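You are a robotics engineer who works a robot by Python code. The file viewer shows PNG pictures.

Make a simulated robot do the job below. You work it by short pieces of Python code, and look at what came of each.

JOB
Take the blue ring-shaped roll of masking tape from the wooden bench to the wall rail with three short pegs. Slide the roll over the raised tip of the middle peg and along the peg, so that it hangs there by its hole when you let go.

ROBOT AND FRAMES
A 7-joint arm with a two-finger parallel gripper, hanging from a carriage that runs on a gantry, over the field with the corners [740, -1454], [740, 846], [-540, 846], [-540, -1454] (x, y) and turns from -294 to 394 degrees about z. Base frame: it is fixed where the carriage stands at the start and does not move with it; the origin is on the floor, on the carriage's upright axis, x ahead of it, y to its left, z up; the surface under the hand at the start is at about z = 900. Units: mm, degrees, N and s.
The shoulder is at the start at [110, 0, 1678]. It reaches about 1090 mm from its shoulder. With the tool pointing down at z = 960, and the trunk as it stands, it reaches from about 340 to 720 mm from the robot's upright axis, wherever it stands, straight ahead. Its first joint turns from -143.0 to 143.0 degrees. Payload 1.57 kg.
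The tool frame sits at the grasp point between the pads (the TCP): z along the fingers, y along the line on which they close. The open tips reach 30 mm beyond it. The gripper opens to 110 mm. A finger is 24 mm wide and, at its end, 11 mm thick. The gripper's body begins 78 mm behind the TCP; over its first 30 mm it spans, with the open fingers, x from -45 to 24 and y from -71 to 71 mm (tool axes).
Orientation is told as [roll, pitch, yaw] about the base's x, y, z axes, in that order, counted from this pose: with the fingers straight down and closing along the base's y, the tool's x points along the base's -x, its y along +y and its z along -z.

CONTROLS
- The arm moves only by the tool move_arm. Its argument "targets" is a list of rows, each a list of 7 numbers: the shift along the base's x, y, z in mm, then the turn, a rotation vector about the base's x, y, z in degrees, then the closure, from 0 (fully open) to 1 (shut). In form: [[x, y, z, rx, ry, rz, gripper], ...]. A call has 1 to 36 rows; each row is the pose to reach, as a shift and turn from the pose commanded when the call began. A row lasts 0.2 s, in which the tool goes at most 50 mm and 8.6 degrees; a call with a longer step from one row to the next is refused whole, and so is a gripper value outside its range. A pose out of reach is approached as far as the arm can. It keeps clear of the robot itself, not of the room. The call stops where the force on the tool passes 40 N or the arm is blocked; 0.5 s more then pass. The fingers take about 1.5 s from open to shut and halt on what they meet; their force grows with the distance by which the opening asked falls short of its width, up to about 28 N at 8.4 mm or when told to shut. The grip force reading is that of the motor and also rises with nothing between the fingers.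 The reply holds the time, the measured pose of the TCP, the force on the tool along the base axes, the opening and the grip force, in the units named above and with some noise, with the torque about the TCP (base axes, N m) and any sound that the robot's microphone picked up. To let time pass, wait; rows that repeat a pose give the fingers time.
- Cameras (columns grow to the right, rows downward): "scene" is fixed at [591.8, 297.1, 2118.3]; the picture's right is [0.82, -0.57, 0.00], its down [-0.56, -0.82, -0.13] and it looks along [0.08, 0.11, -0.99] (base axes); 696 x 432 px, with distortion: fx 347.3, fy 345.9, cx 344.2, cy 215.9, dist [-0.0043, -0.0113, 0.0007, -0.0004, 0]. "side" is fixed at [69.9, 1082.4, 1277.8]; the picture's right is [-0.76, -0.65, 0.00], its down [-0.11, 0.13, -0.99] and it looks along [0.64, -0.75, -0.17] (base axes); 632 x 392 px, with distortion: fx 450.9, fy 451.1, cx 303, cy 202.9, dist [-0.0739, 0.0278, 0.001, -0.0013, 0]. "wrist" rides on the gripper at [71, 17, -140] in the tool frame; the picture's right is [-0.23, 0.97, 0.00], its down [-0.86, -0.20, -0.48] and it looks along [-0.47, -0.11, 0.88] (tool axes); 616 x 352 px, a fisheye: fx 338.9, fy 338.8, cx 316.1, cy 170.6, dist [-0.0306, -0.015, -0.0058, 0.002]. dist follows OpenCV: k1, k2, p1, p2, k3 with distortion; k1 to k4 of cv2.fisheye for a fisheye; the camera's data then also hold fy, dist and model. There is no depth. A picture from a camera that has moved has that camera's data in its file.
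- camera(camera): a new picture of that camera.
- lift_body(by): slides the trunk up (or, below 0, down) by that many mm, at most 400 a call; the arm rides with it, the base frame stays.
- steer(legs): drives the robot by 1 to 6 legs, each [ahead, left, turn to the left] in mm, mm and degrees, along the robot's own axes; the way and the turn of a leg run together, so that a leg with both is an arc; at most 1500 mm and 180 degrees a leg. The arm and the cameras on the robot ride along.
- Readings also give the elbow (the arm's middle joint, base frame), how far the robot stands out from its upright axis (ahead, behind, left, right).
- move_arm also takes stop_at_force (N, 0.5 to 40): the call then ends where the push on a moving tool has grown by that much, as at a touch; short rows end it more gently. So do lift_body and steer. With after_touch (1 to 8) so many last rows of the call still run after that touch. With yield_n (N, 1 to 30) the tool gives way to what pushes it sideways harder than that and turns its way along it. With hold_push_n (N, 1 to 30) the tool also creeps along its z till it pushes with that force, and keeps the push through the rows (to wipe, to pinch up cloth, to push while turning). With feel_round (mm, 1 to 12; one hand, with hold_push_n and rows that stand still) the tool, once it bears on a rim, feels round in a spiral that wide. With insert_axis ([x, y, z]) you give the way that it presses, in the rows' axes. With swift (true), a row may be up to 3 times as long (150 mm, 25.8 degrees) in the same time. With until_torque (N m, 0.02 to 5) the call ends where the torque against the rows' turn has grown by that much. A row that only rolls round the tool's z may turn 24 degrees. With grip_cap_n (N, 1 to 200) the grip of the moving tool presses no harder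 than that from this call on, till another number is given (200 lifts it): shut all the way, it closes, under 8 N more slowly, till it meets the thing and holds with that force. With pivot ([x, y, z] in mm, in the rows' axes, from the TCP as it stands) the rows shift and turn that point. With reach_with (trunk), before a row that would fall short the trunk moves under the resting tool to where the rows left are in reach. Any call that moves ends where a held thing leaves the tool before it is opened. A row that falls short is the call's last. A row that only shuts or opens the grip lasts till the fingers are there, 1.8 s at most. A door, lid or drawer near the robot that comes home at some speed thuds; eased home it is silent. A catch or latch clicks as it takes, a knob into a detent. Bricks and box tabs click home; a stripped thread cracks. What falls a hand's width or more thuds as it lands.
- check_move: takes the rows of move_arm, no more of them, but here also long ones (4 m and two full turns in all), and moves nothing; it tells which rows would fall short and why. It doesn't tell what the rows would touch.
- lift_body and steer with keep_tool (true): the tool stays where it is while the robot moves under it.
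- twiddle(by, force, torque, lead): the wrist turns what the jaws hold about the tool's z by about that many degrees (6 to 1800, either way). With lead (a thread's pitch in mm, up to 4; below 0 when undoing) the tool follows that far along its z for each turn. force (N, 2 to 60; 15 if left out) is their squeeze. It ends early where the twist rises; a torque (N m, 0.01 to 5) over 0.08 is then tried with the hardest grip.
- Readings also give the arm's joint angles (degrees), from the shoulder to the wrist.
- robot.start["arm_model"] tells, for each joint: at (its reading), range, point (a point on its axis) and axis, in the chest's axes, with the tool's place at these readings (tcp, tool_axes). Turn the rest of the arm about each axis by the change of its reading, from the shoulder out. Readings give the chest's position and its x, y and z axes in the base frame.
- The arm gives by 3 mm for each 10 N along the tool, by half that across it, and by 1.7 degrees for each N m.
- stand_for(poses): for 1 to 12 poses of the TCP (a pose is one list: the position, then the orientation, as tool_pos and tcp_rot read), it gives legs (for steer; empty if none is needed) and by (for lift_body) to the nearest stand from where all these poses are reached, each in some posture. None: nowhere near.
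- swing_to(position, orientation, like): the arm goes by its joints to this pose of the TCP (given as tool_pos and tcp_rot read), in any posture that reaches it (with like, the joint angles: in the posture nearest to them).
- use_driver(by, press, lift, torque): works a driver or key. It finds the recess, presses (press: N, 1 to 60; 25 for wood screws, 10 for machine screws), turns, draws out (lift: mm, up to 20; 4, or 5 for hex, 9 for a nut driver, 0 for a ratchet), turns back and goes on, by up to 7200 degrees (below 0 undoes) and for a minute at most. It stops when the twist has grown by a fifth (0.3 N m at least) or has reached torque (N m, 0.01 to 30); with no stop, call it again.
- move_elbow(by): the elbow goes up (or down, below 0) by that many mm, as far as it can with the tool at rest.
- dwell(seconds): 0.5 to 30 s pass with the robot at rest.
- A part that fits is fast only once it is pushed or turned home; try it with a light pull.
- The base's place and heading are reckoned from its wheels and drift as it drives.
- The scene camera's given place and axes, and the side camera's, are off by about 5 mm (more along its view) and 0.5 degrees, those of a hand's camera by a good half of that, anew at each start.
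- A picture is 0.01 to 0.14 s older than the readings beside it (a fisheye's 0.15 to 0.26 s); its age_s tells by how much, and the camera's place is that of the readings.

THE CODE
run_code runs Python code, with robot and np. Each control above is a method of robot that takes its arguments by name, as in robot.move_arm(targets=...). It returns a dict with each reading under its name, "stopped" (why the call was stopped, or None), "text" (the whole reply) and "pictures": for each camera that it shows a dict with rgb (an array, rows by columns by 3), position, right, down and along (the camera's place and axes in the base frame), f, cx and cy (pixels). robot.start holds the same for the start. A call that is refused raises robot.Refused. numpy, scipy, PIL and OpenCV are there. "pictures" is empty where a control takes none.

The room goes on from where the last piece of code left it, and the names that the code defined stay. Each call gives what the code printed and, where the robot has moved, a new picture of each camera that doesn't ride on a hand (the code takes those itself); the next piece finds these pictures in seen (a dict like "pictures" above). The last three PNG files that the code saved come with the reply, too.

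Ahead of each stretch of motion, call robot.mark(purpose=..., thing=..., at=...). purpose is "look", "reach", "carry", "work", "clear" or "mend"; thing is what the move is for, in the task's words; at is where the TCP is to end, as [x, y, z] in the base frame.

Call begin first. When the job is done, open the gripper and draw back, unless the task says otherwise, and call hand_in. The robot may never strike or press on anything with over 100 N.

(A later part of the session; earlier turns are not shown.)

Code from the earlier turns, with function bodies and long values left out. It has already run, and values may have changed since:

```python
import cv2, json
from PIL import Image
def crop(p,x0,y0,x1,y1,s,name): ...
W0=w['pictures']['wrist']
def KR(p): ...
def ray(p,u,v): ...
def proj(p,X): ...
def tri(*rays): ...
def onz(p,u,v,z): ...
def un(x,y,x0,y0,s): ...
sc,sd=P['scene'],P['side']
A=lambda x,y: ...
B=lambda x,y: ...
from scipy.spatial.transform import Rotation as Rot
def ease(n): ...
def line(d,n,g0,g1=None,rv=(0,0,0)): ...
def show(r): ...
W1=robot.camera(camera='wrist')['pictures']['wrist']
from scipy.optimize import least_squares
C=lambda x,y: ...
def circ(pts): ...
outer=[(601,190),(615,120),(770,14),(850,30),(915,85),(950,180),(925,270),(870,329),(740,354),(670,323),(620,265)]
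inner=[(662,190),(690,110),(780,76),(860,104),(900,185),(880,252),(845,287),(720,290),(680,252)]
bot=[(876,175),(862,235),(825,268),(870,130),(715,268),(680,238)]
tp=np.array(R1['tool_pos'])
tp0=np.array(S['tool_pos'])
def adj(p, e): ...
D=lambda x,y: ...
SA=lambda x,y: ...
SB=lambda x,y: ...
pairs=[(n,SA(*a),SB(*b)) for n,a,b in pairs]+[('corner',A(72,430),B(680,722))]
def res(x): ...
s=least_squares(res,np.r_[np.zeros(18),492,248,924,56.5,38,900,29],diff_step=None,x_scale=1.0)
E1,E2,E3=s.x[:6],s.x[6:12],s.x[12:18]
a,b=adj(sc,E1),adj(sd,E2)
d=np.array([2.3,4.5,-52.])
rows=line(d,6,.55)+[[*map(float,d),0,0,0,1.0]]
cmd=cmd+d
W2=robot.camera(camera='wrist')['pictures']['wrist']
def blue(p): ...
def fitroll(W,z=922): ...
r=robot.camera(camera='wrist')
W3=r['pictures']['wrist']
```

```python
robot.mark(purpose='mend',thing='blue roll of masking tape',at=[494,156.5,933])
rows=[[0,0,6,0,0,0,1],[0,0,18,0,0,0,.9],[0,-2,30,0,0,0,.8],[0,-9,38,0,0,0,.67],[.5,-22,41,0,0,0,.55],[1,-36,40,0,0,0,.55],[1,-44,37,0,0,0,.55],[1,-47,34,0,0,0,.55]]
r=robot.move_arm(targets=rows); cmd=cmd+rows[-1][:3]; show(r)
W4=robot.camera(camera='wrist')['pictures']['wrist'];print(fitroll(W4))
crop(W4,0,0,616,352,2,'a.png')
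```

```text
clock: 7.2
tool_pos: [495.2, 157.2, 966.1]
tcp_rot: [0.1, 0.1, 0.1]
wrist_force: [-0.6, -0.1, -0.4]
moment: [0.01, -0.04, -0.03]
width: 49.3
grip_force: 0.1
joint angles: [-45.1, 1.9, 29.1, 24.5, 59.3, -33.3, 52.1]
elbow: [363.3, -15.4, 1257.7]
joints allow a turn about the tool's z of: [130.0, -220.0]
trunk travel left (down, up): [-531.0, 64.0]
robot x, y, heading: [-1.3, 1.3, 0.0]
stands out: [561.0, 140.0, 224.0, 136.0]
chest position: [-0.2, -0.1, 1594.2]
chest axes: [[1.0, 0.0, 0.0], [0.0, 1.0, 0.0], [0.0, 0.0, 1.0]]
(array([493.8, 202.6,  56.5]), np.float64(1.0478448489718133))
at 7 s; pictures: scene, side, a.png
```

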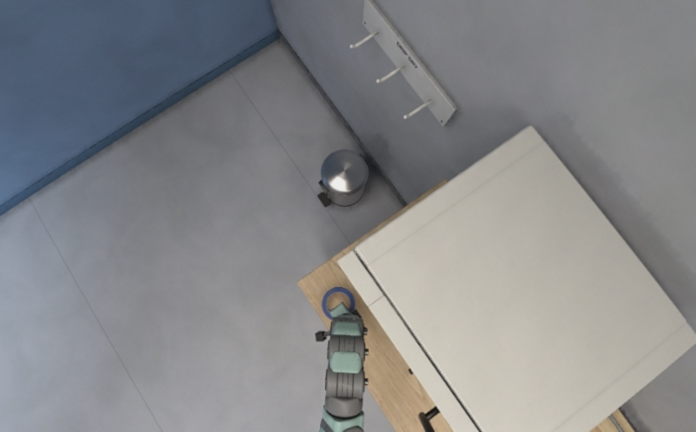

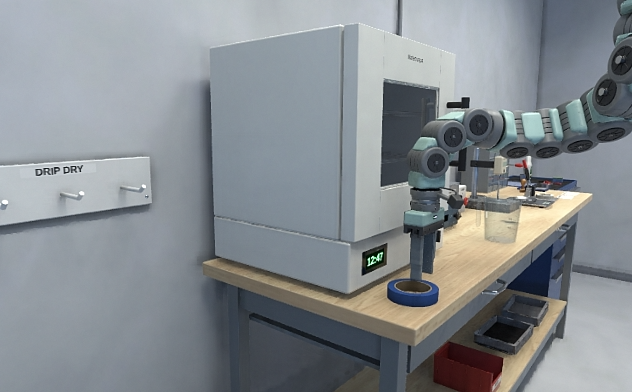

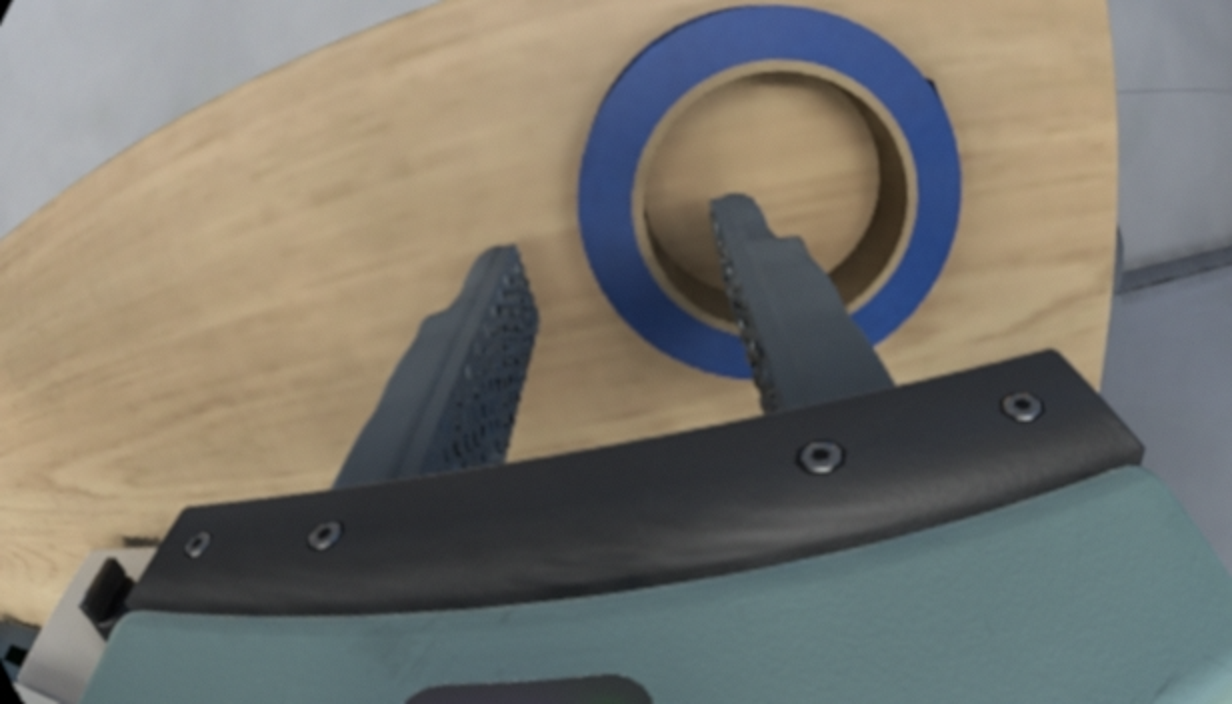

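```python
robot.mark(purpose='mend',thing='blue roll of masking tape',at=[494,156.5,933])
d=np.array([-.8,-.3,-33.7])
r=robot.move_arm(targets=line(d,5,.55)); cmd=cmd+d; print(r['tool_pos'],r['wrist_force'],r['stopped'])
W5=robot.camera(camera='wrist')['pictures']['wrist'];c,e=fitroll(W5);print(c,e)
if r['stopped'] is None and abs(c[0]-494)<5 and abs(c[1]-202.6)<6:
    r=robot.move_arm(targets=[[0,0,0,0,0,0,1.0]]); show(r)
    W5=robot.camera(camera='wrist')['pictures']['wrist'];print(fitroll(W5)); R5=r
crop(W5,0,0,616,352,2,'a.png')
```

```text
[494.6, 156.1, 933.1] [0.3, 0.3, -0.1] None
[494.8 203.4  56.9] 8.441228742324746
clock: 9.5
tool_pos: [494.5, 156.4, 932.9]
tcp_rot: [0.0, 0.1, 0.1]
wrist_force: [-0.2, -0.3, -0.3]
mean force: [-0.31, 0.08, 0.1]
moment: [-0.05, -0.01, -0.01]
width: 19.1
grip_force: 28.3
joint angles: [-49.1, 1.4, 27.8, 22.7, 55.8, -31.6, 49.8]
elbow: [357.3, -9.8, 1243.7]
joints allow a turn about the tool's z of: [170.0, -220.0]
trunk travel left (down, up): [-531.0, 64.0]
robot x, y, heading: [-1.3, 1.3, 0.0]
stands out: [561.0, 140.0, 224.0, 128.0]
chest position: [-0.2, -0.1, 1594.2]
chest axes: [[1.0, 0.0, 0.0], [0.0, 1.0, 0.0], [0.0, 0.0, 1.0]]
(array([494.6, 204. ,  56.9]), np.float64(11.530380524419328))
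at 10 s; pictures: scene, side, a.png
```

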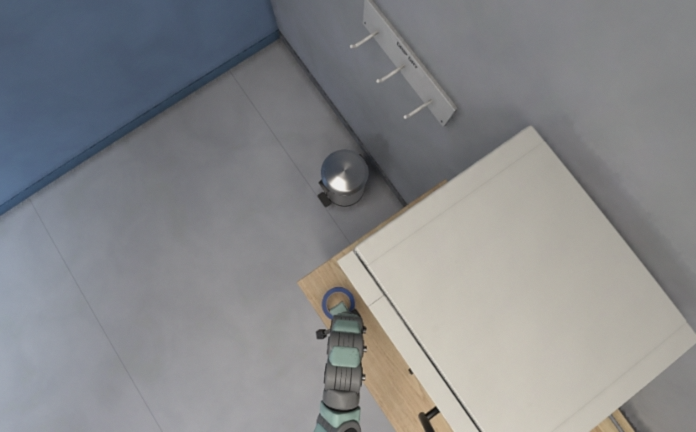

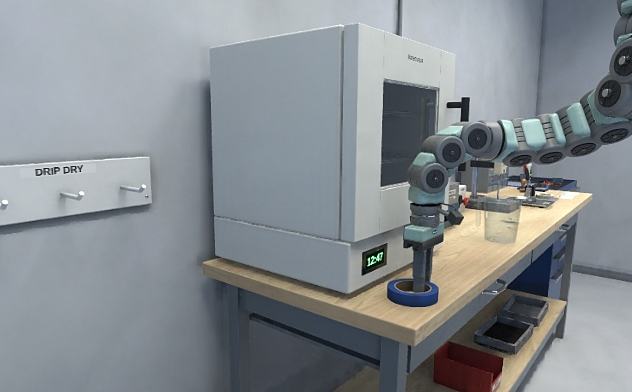

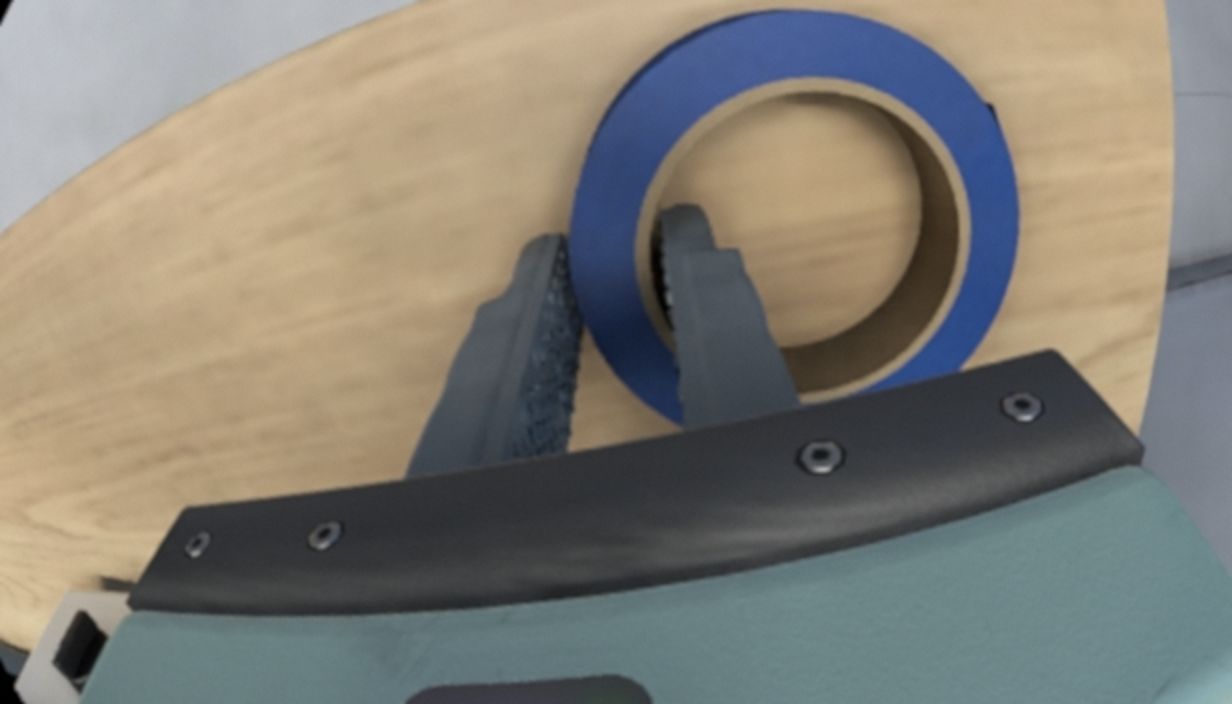

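```python
print(cmd)
def plan(bx,by,lift=(0,0,70)):
    p0=cmd+np.array(lift); p1=np.array([900-bx,649.5-by,1133])
    rows=[[*map(float,lift),0,0,0,1]]
    for s in np.linspace(0,1,13)[1:]:
        rows.append([*map(float,p0+(p1-p0)*s-cmd),0,float(-90*s),0,1])
    for q in [(70,0,0),(135,0,0),(135,0,-42),(0,0,-42)]:
        rows.append([*map(float,p1+q-cmd),0,-90,0,1])
    return rows
for bx,by in [(150,500),(225,500),(300,500),(375,500),(225,600),(300,600),(375,600),(300,700)]:
    print(bx,by,robot.check_move(targets=plan(bx,by))['text'])
```

```text
[494.5 156.2 933.3]
150 500 every row is in reach
225 500 every row is in reach
300 500 every row is in reach
375 500 every row is in reach
225 600 every row is in reach
300 600 every row is in reach
375 600 every row is in reach
300 700 every row is in reach
at 10 s; pictures: scene, side
```

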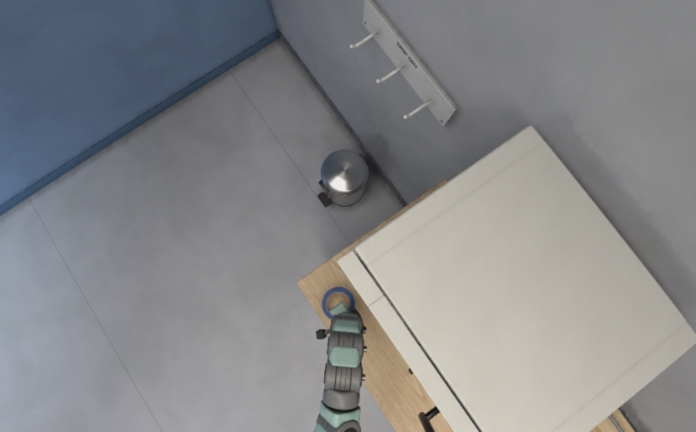

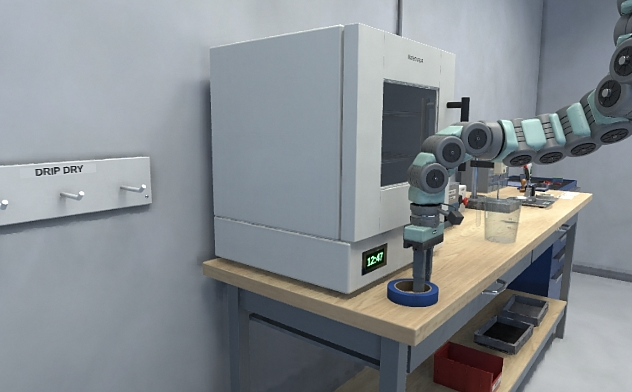

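```python
for bx,by in [(0,500),(0,620),(50,500),(100,500),(125,500),(100,580)]:
    print(bx,by,robot.check_move(targets=plan(bx,by,(-45,110,90)))['text'])
print(robot.check_move(targets=plan(180,520,(-45,110,90)))['text'])
```

```text
0 500 would fall short: row 14, 15, 16, 17 (row 14: the arm can't take that pose from this posture; short by 45.0 mm and 0.0 degrees; the last pose is in reach with the trunk moved by -50.0 mm; with reach_with the robot looks for a place from which the rows are in reach)
0 620 would fall short: row 14, 15, 16, 17 (row 14: the arm can't take that pose from this posture; short by 24.0 mm and 0.0 degrees; another posture of the arm reaches the last pose; with reach_with the robot looks for a place from which the rows are in reach)
50 500 would fall short: row 15, 16, 17 (row 15: the arm can't take that pose from this posture; short by 61.0 mm and 0.0 degrees; another posture of the arm reaches the last pose; with reach_with the robot looks for a place from which the rows are in reach)
100 500 would fall short: row 15, 16 (row 15: the arm can't take that pose from this posture; short by 10.0 mm and 0.0 degrees; another posture of the arm reaches the last pose; with reach_with the robot looks for a place from which the rows are in reach)
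125 500 would fall short: row 16 (row 16: the arm can't take that pose from this posture; short by 25.0 mm and 0.0 degrees; another posture of the arm reaches the last pose; with reach_with the robot looks for a place from which the rows are in reach)
100 580 would fall short: row 16 (row 16: joint 5, 7 at its end (1 is at the shoulder); short by 44.0 mm and 0.0 degrees; another posture of the arm reaches the last pose; with reach_with the robot looks for a place from which the rows are in reach)
every row is in reach
at 10 s; pictures: scene, side
```

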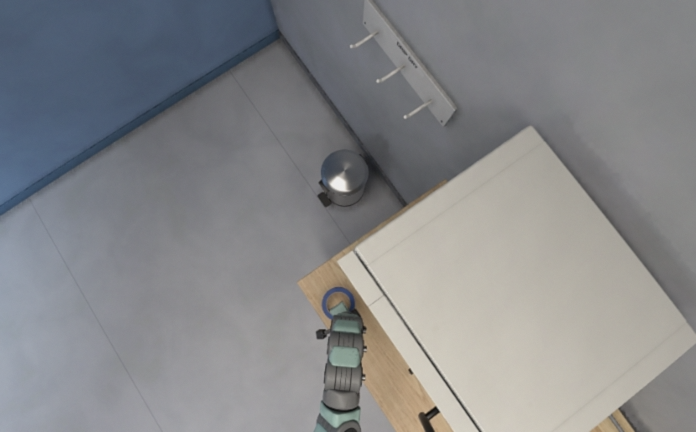

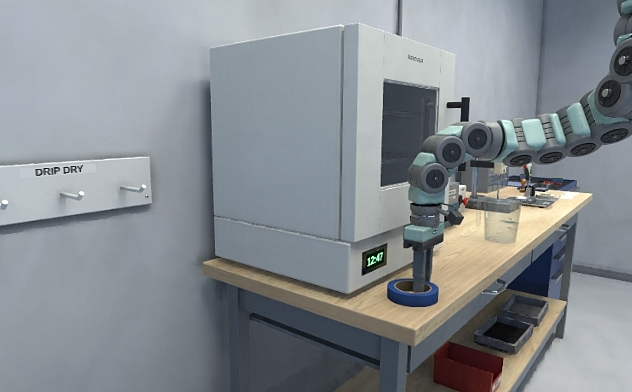

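```python
print(robot.check_move(targets=plan(250,500,(-10,25,100)))['text'])
robot.mark(purpose='carry',thing='blue roll of masking tape',at=[900,649,1133])
rows=[[float(-10*s*s),float(25*s*s),float(100*s),0,0,0,1] for s in ease(6)]
r=robot.move_arm(targets=rows); cmd=cmd+rows[-1][:3]; show(r)
W6=robot.camera(camera='wrist')['pictures']['wrist'];print(fitroll(W6,1022)[0]-[*r['tool_pos'][:2],0])
crop(W6,0,0,616,352,2,'a.png')
```

```text
every row is in reach
clock: 11.1
tool_pos: [484.0, 180.9, 1032.6]
tcp_rot: [-0.1, 0.1, 0.1]
wrist_force: [-0.2, -0.3, -1.7]
moment: [-0.02, 0.02, -0.01]
width: 18.8
grip_force: 28.3
joint angles: [-38.9, 3.8, 28.4, 28.1, 62.9, -37.7, 59.0]
elbow: [377.5, -2.1, 1283.9]
joints allow a turn about the tool's z of: [110.0, -230.0]
trunk travel left (down, up): [-531.0, 64.0]
robot x, y, heading: [-1.3, 1.3, 0.0]
stands out: [549.0, 140.0, 248.0, 131.0]
chest position: [-0.2, -0.1, 1594.6]
chest axes: [[1.0, 0.0, -0.0001], [0.0, 1.0, 0.0], [0.0001, 0.0, 1.0]]
[ 0.9 47.3 56.2]
at 11 s; pictures: scene, side, a.png
```

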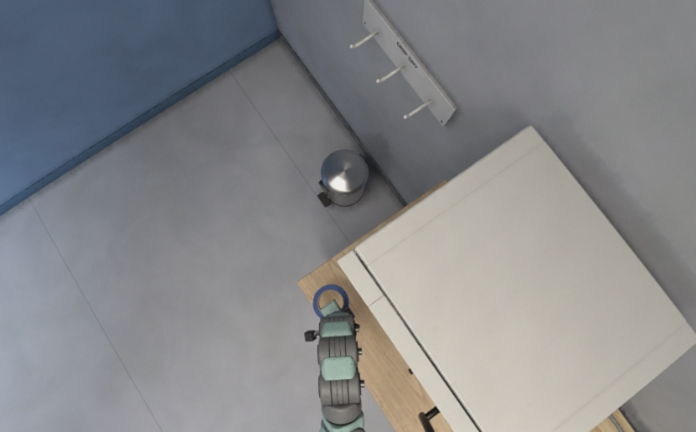

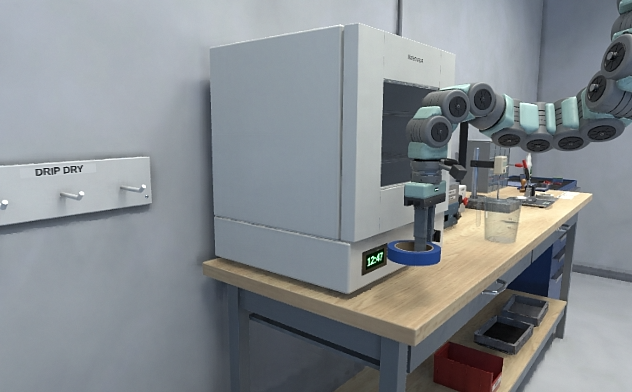

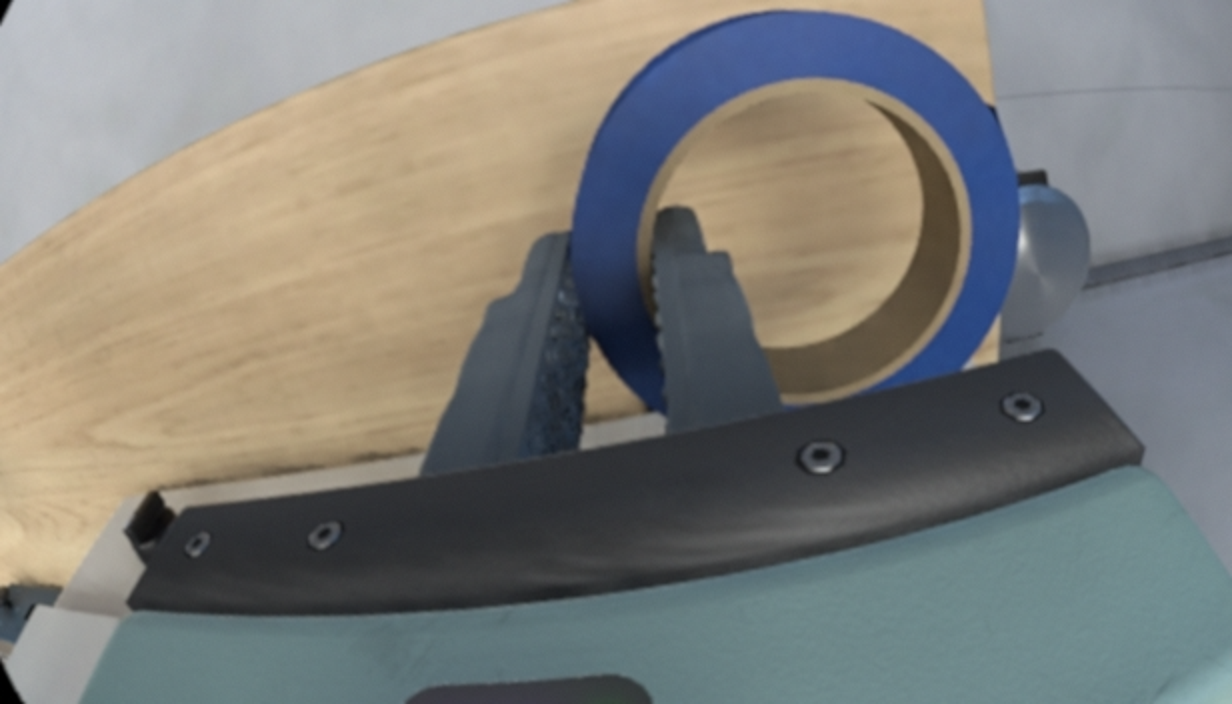

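```python
t=robot.check_move(targets=plan(240,540,(0,0,0)))['text'];print(t)
if 'every row' in t:
    robot.mark(purpose='carry',thing='blue roll of masking tape',at=[900,649,1133])
    r=robot.steer(legs=[[0,290,0],[240,250,0]]); show(r); R7=r
    W7=robot.camera(camera='wrist')['pictures']['wrist']
    crop(W7,0,0,616,352,2,'a.png')
```

```text
every row is in reach
clock: 15.1
tool_pos: [724.6, 724.0, 1033.6]
tcp_rot: [0.0, 0.1, 0.1]
wrist_force: [-0.7, 0.2, -0.7]
moment: [-0.05, 0.0, 0.01]
width: 18.8
grip_force: 27.4
joint angles: [-38.7, 3.8, 28.4, 28.1, 62.9, -37.7, 59.1]
elbow: [614.4, 537.4, 1284.8]
trunk travel left (down, up): [-532.0, 63.0]
robot x, y, heading: [240.0, 544.2, 0.1]
stands out: [549.0, 140.0, 248.0, 131.0]
chest position: [239.8, 543.7, 1594.7]
chest axes: [[1.0, 0.0, -0.0001], [0.0, 1.0, -0.0001], [0.0001, 0.0001, 1.0]]
at 15 s; pictures: scene, side, a.png
```

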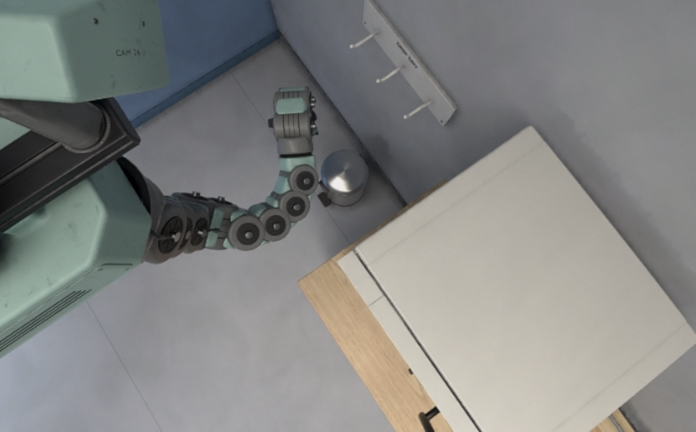

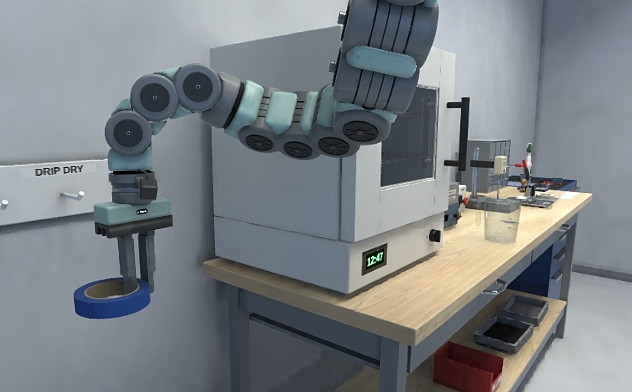

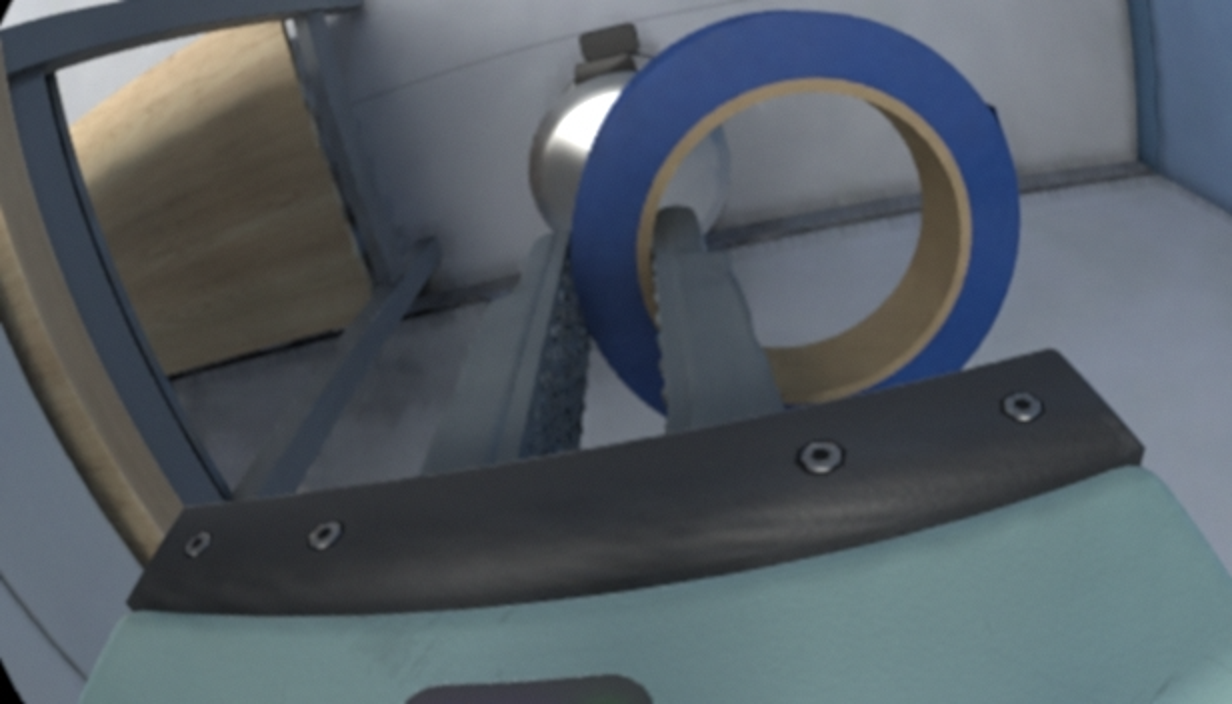

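```python
S7=dict(seen)
cmd=np.array([724.4,724.5,1033.3]); tgt=np.array([905,649,1133.]); d=tgt-cmd
rows=line(d,18,1,rv=(0,-90,0))
more=[[*map(float,d+q),0,-90,0,1] for q in [(45,0,0),(90,0,0),(135,0,0),(135,0,-42),(60,0,-42),(-10,0,-42)]]
t=robot.check_move(targets=rows+more)['text'];print(t)
if 'every row' in t:
    robot.mark(purpose='carry',thing='blue roll of masking tape',at=tgt.tolist())
    r=robot.move_arm(targets=rows); cmd=tgt; show(r); R8=r
    W8=robot.camera(camera='wrist')['pictures']['wrist']
    crop(W8,0,0,616,352,2,'a.png')
```

```text
every row is in reach
clock: 18.9
tool_pos: [907.7, 648.0, 1132.5]
tcp_rot: [-28.6, -89.6, 28.7]
wrist_force: [0.2, 0.3, -0.1]
moment: [-0.03, 0.05, 0.03]
width: 18.8
grip_force: 27.8
joint angles: [-57.5, -6.2, 24.4, 23.9, -50.1, -20.9, 106.4]
elbow: [508.0, 474.6, 1185.7]
joints allow a turn about the tool's z of: [80.0, -290.0]
trunk travel left (down, up): [-532.0, 63.0]
robot x, y, heading: [240.3, 544.5, 0.1]
stands out: [696.0, 140.0, 164.0, 183.0]
chest position: [240.2, 544.1, 1594.3]
chest axes: [[1.0, 0.0, 0.0], [0.0, 1.0, 0.0], [0.0, 0.0, 1.0]]
at 19 s; pictures: scene, side, a.png
```

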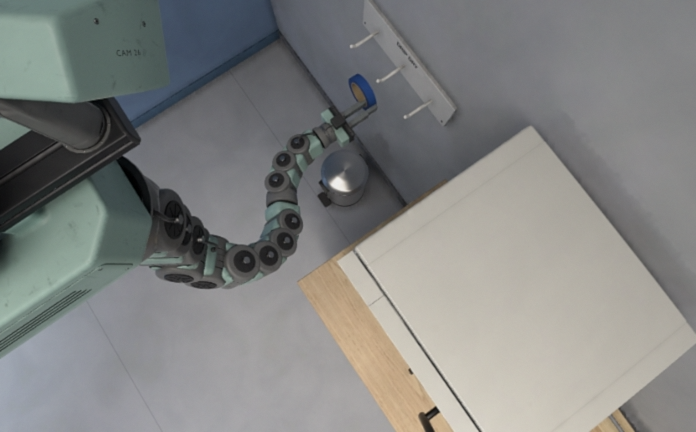

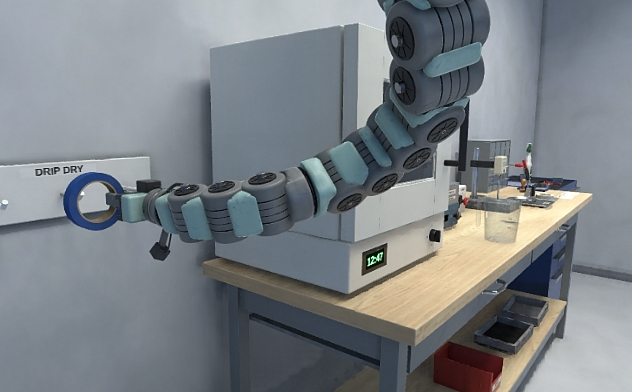

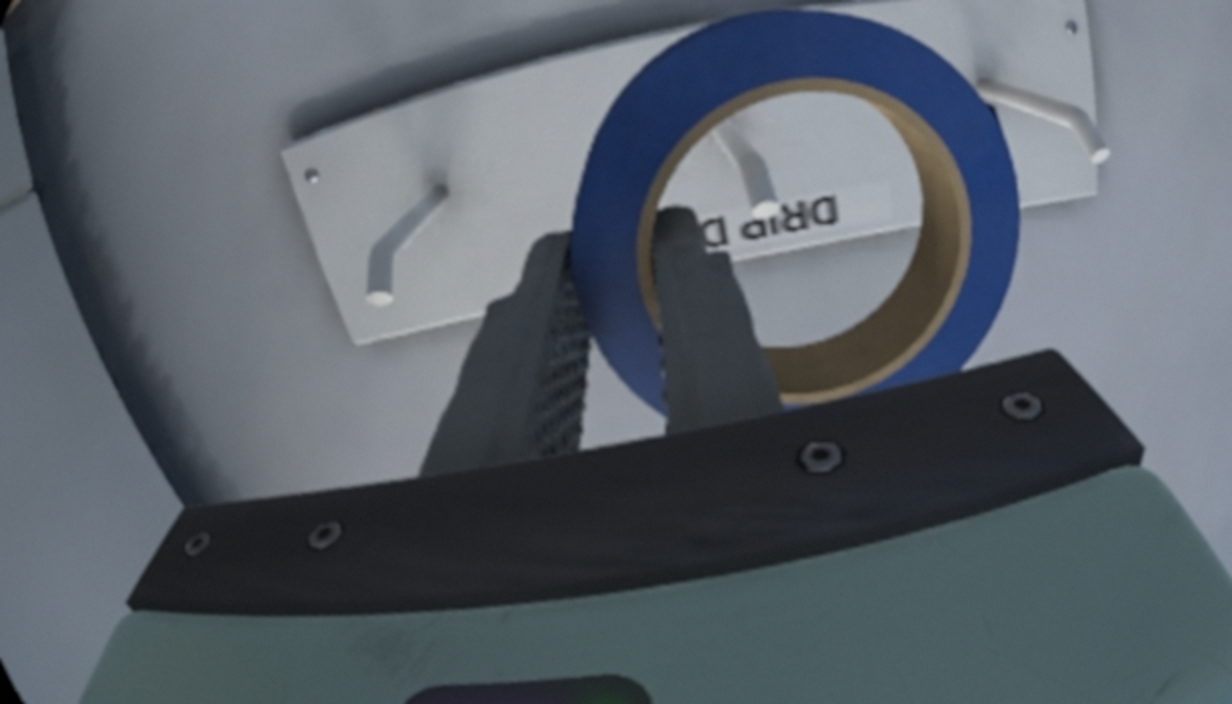

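```python
w=adj(W8,E3)
pts=np.array([[985.8,836.4,1138.5],[986,696.5,1138.5],[985.8,556.5,1138.5],[1087,491.2,1096.8],[1087,901.8,1096.8],[1088,556.5,1126.5],[1089,477.4,1195.1],[1089,477.4,1078.7]])
obs=np.array([C(*q) for q in [(1100,156),(765,209),(379,298),(312,176),(1072,27),(440,190),(357,344),(282,151)]])
print(proj(w,pts)-obs)
s=least_squares(lambda t:(proj(w,pts+t)-obs).ravel(),np.zeros(3)); print('shift',s.x,s.fun); off=s.x
def onx(p,u,v,x):
    o,d=ray(p,u,v);return o+d*(x-o[0])/d[0]
def ony(p,u,v,y):
    o,d=ray(p,u,v);return o+d*(y-o[1])/d[1]
print('tip',onx(w,*C(765,209),986+off[0]))
print('L peg',[ony(w,*C(*q),836.5+off[1]) for q in [(1100,156),(1074,118),(982,90)]])
print('R peg',[ony(w,*C(*q),556.5+off[1]) for q in [(379,298),(382,250),(440,190)]])
print('dia',np.linalg.norm(onx(w,*C(750,211),986)-onx(w,*C(780,206),986)))
a=adj(seen['scene'],E1);b=adj(seen['side'],E2)
def overlay(p,cen,box,s,name):
    x0,y0,x1,y1=box
    im=np.array(Image.fromarray(np.array(p['rgb']).astype(np.uint8)).crop(box).resize(((x1-x0)*s,(y1-y0)*s),Image.BICUBIC))
    th=np.linspace(0,2*np.pi,48)
    for dx in (-12,12):
        for q in proj(p,np.c_[np.full(48,cen[0]+dx),cen[1]+56.3*np.cos(th),cen[2]+56.3*np.sin(th)]):
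            cv2.circle(im,(int((q[0]-x0+.5)*s),int((q[1]-y0+.5)*s)),2,(255,0,0),-1)
    Image.fromarray(im).save(name)
cen=np.array(R8['tool_pos'])+[22,47,.5]
overlay(a,cen,(320,30,460,150),7,'a.png');overlay(b,cen,(30,140,190,270),7,'b.png')
```

```text
[[ 0.9 -6.3]
 [ 0.5 -7.2]
 [-1.3 -6.7]
 [-1.6 -6.3]
 [ 0.7 -5.1]
 [-0.9 -4.9]
 [-2.1 -5.7]
 [-1.5 -6. ]]
shift [ 0.7 -1.   5.8] [-0.4  0.7  0.1  0.9  0.6  0.3 -0.3 -1.1  0.3 -0.1  0.1  0.6 -0.8 -1.4
 -0.2 -0.8]
tip [ 986.7  695.5 1143.6]
L peg [array([ 986. ,  835.5, 1143.6]), array([1004.5,  835.5, 1132.3]), array([1089.9,  835.5, 1134.8])]
R peg [array([ 985.8,  555.5, 1143.7]), array([1002.8,  555.5, 1131.1]), array([1088.9,  555.5, 1131.8])]
dia 10.32258581897498
at 19 s; pictures: a.png, b.png
```

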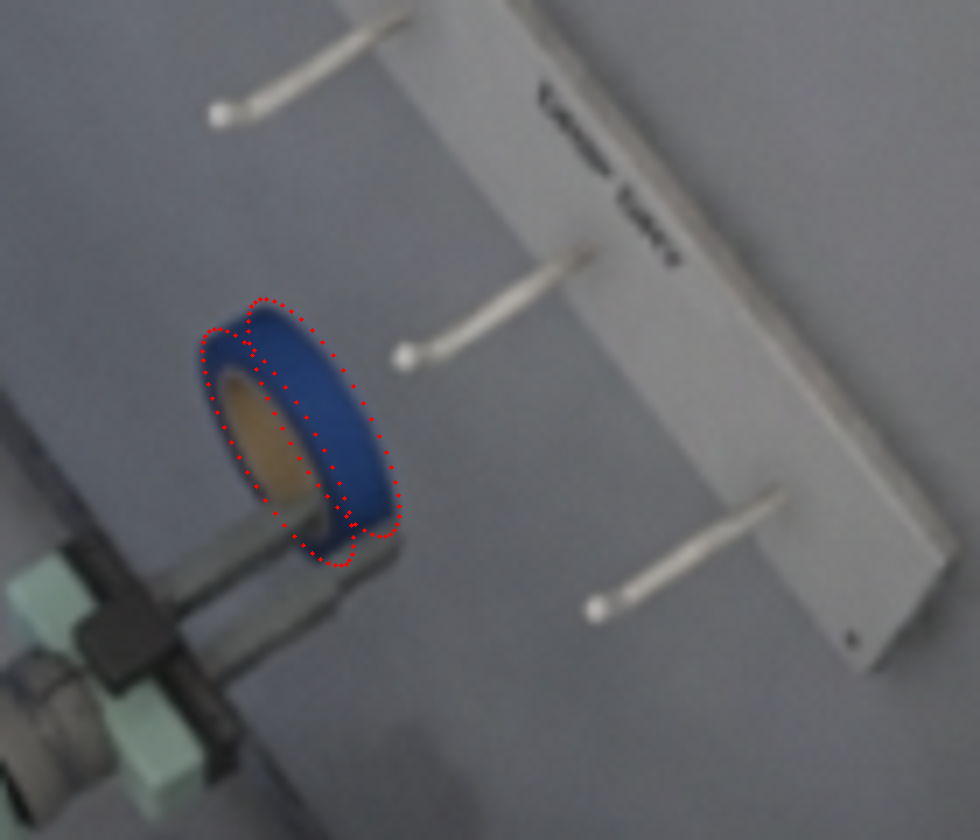

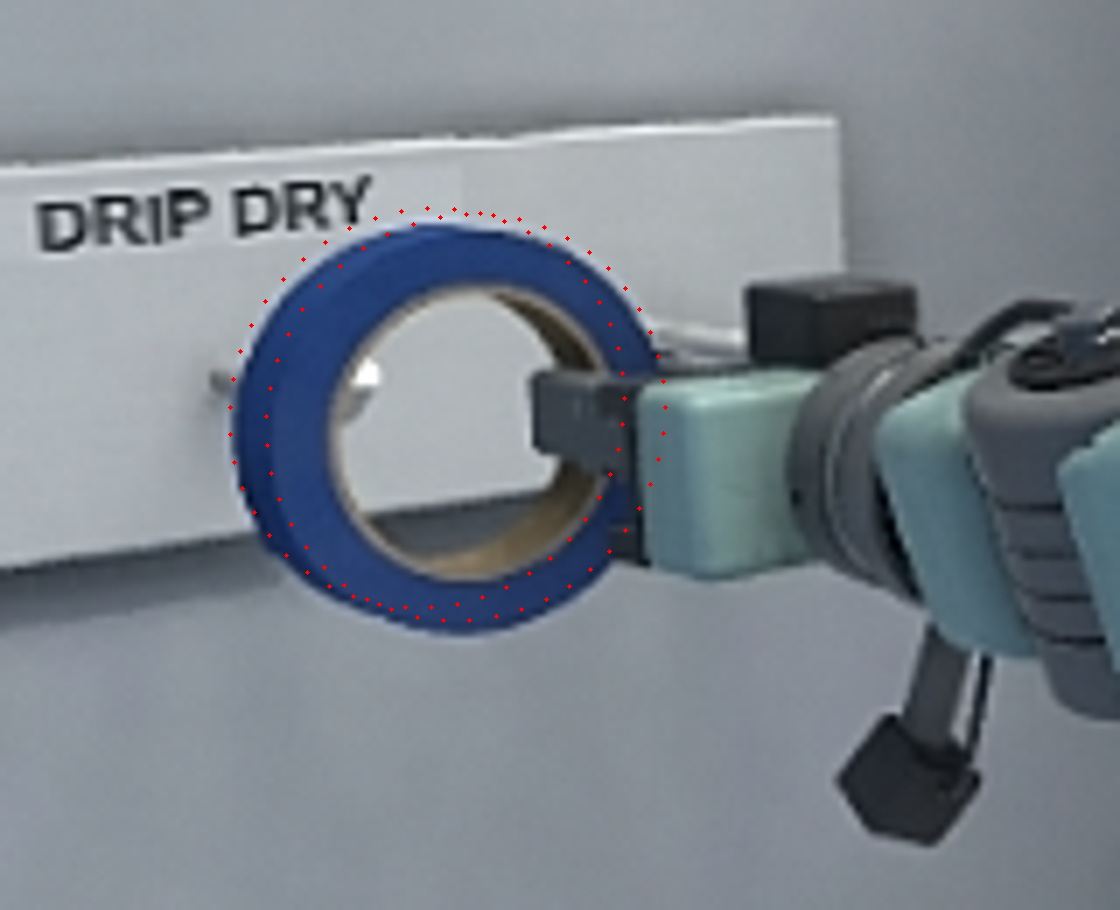

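```python
robot.mark(purpose='carry',thing='blue roll of masking tape onto the middle peg',at=[1031,648.5,1099])
n=12; xs=124*ease(n); zs=np.r_[np.zeros(7),-23*ease(5)]
rows=[[float(x),0,float(z),0,0,0,1] for x,z in zip(xs,zs)]
r=robot.move_arm(targets=rows); cmd=cmd+rows[-1][:3]; show(r); R9=r
W9=robot.camera(camera='wrist')['pictures']['wrist']
crop(W9,0,0,616,352,2,'a.png')
crop(robot.camera(camera='side')['pictures']['side'],0,140,170,270,7,'b.png')
crop(robot.camera(camera='scene')['pictures']['scene'],320,30,460,150,7,'c.png')
```

```text
clock: 21.9
tool_pos: [1029.8, 649.8, 1110.0]
tcp_rot: [-44.4, -89.8, 44.3]
wrist_force: [0.3, -0.2, -1.5]
moment: [-0.02, 0.02, 0.0]
width: 18.8
grip_force: 27.5
joint angles: [-65.5, 1.2, 24.1, 12.3, -65.9, -13.3, 126.6]
elbow: [583.5, 549.6, 1186.3]
joints allow a turn about the tool's z of: [50.0, -310.0]
trunk travel left (down, up): [-532.0, 63.0]
robot x, y, heading: [240.3, 544.5, 0.1]
stands out: [819.0, 140.0, 170.0, 101.0]
chest position: [240.1, 544.1, 1595.0]
chest axes: [[1.0, 0.0, -0.0001], [0.0, 1.0, 0.0], [0.0001, 0.0, 1.0]]
at 22 s; pictures: scene, side, a.png, b.png, c.png
```

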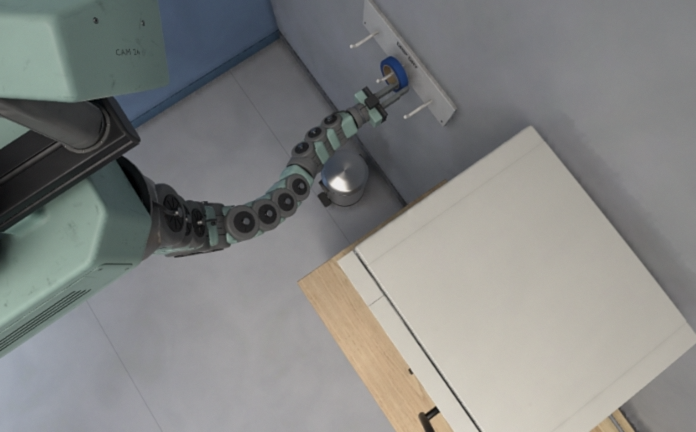

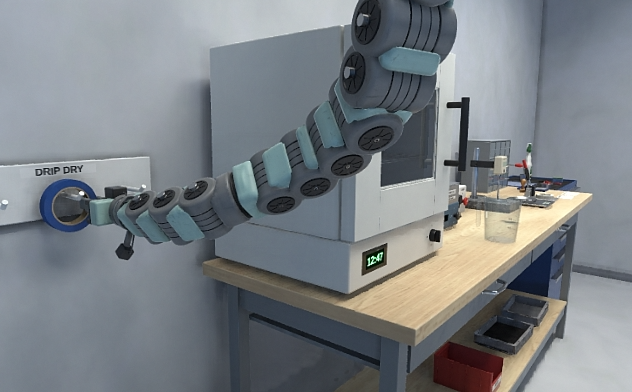

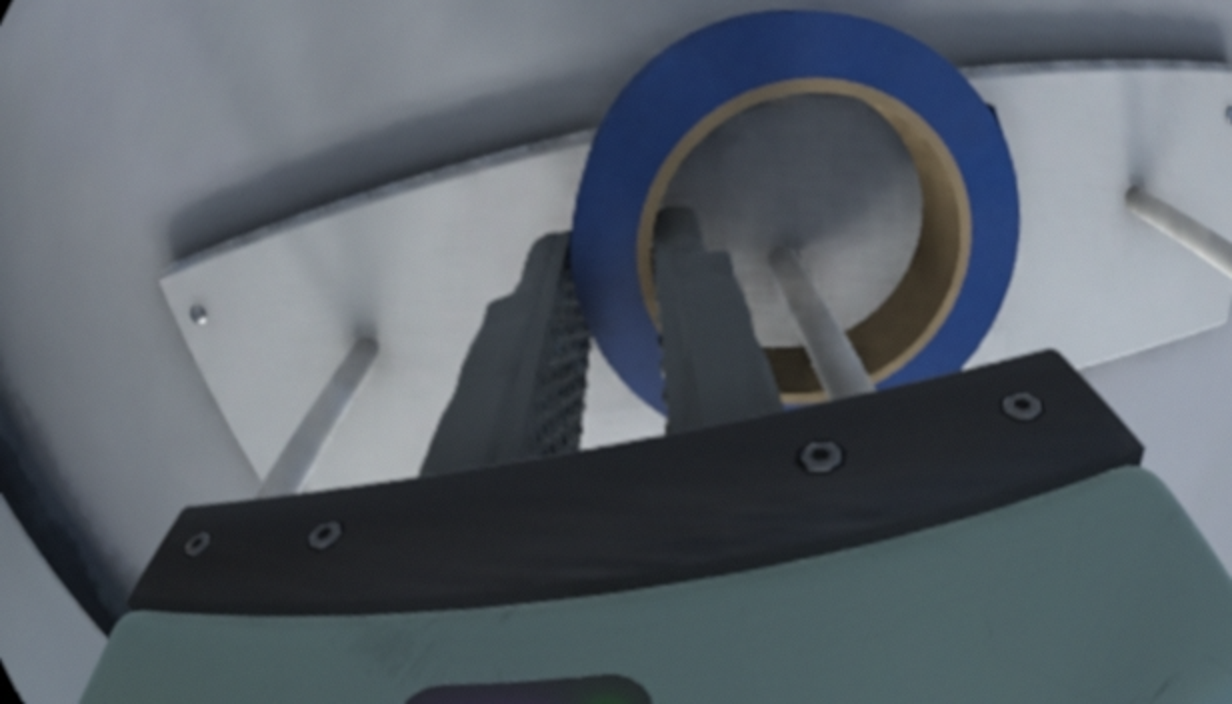

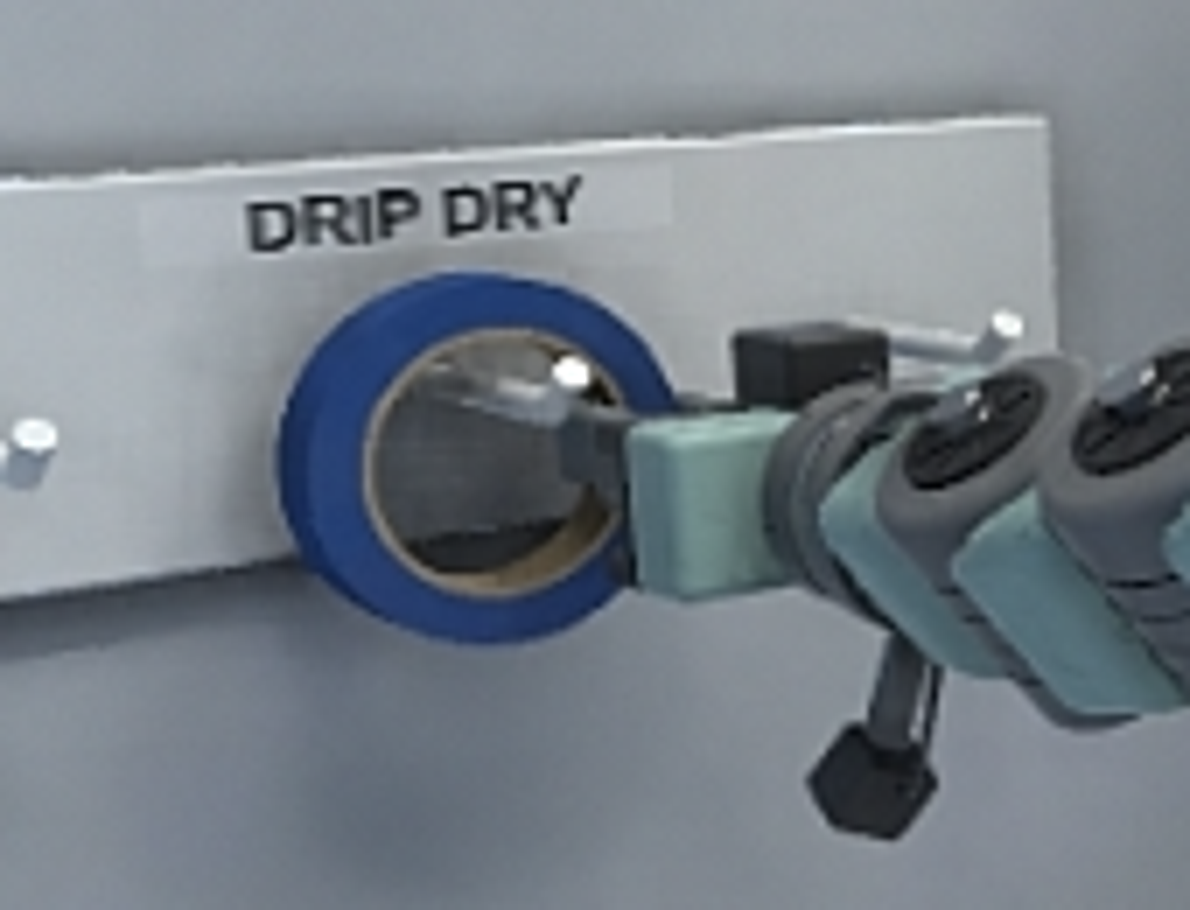

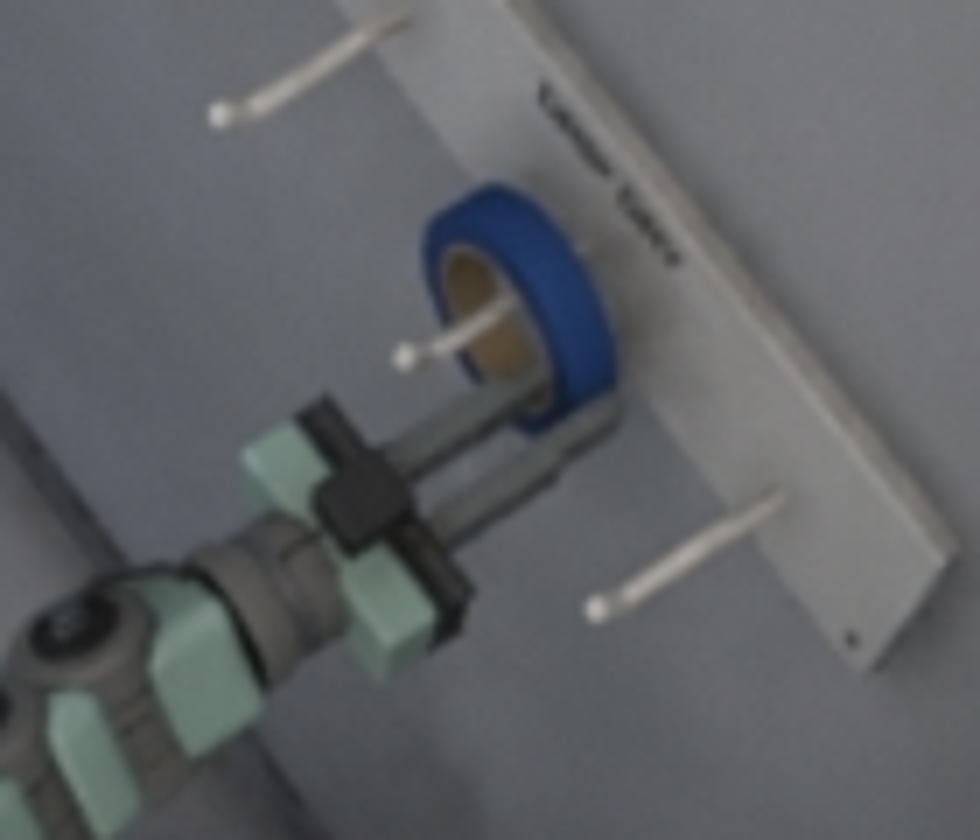

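```python
w=adj(W9,E3)
print([onx(w,*C(*q),1089) for q in [(368,346),(785,258),(1135,197)]])
robot.mark(purpose='carry',thing='blue roll of masking tape onto the middle peg',at=[1031,648.5,1099])
zs=[3,6,8,9.5,11,12.5,14,15]
rows=[[min(1,z/6)*1.5,-min(1,z/6)*1.0,-z,0,0,0,1] for z in zs]
r=robot.move_arm(targets=rows,stop_at_force=1.8); show(r); R10=r
W10=robot.camera(camera='wrist')['pictures']['wrist']
crop(W10,0,0,616,352,2,'a.png')
crop(robot.camera(camera='side')['pictures']['side'],0,140,170,270,7,'b.png')
```

```text
[array([1089. ,  555. , 1128.6]), array([1089. ,  696.5, 1129.2]), array([1089. ,  837.5, 1129.8])]
clock: 24.0
tool_pos: [1032.2, 647.6, 1096.9]
tcp_rot: [-40.2, -89.9, 40.3]
wrist_force: [0.9, 0.4, 0.2]
moment: [0.01, -0.03, 0.0]
width: 18.8
grip_force: 28.4
joint angles: [-67.8, 1.7, 23.8, 10.7, -71.0, -13.1, 132.9]
elbow: [580.8, 558.0, 1181.4]
joints allow a turn about the tool's z of: [40.0, -310.0]
trunk travel left (down, up): [-533.0, 62.0]
robot x, y, heading: [240.3, 544.6, 0.1]
stands out: [821.0, 140.0, 169.0, 100.0]
chest position: [240.2, 544.2, 1595.0]
chest axes: [[1.0, 0.0001, 0.0001], [-0.0001, 1.0, 0.0001], [-0.0001, -0.0001, 1.0]]
stopped in row 8: the force on the tool changed by as much as was asked; the commanded pose now lies on the row's line, as far along as the tool got
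at 24 s; pictures: scene, side, a.png, b.png
```

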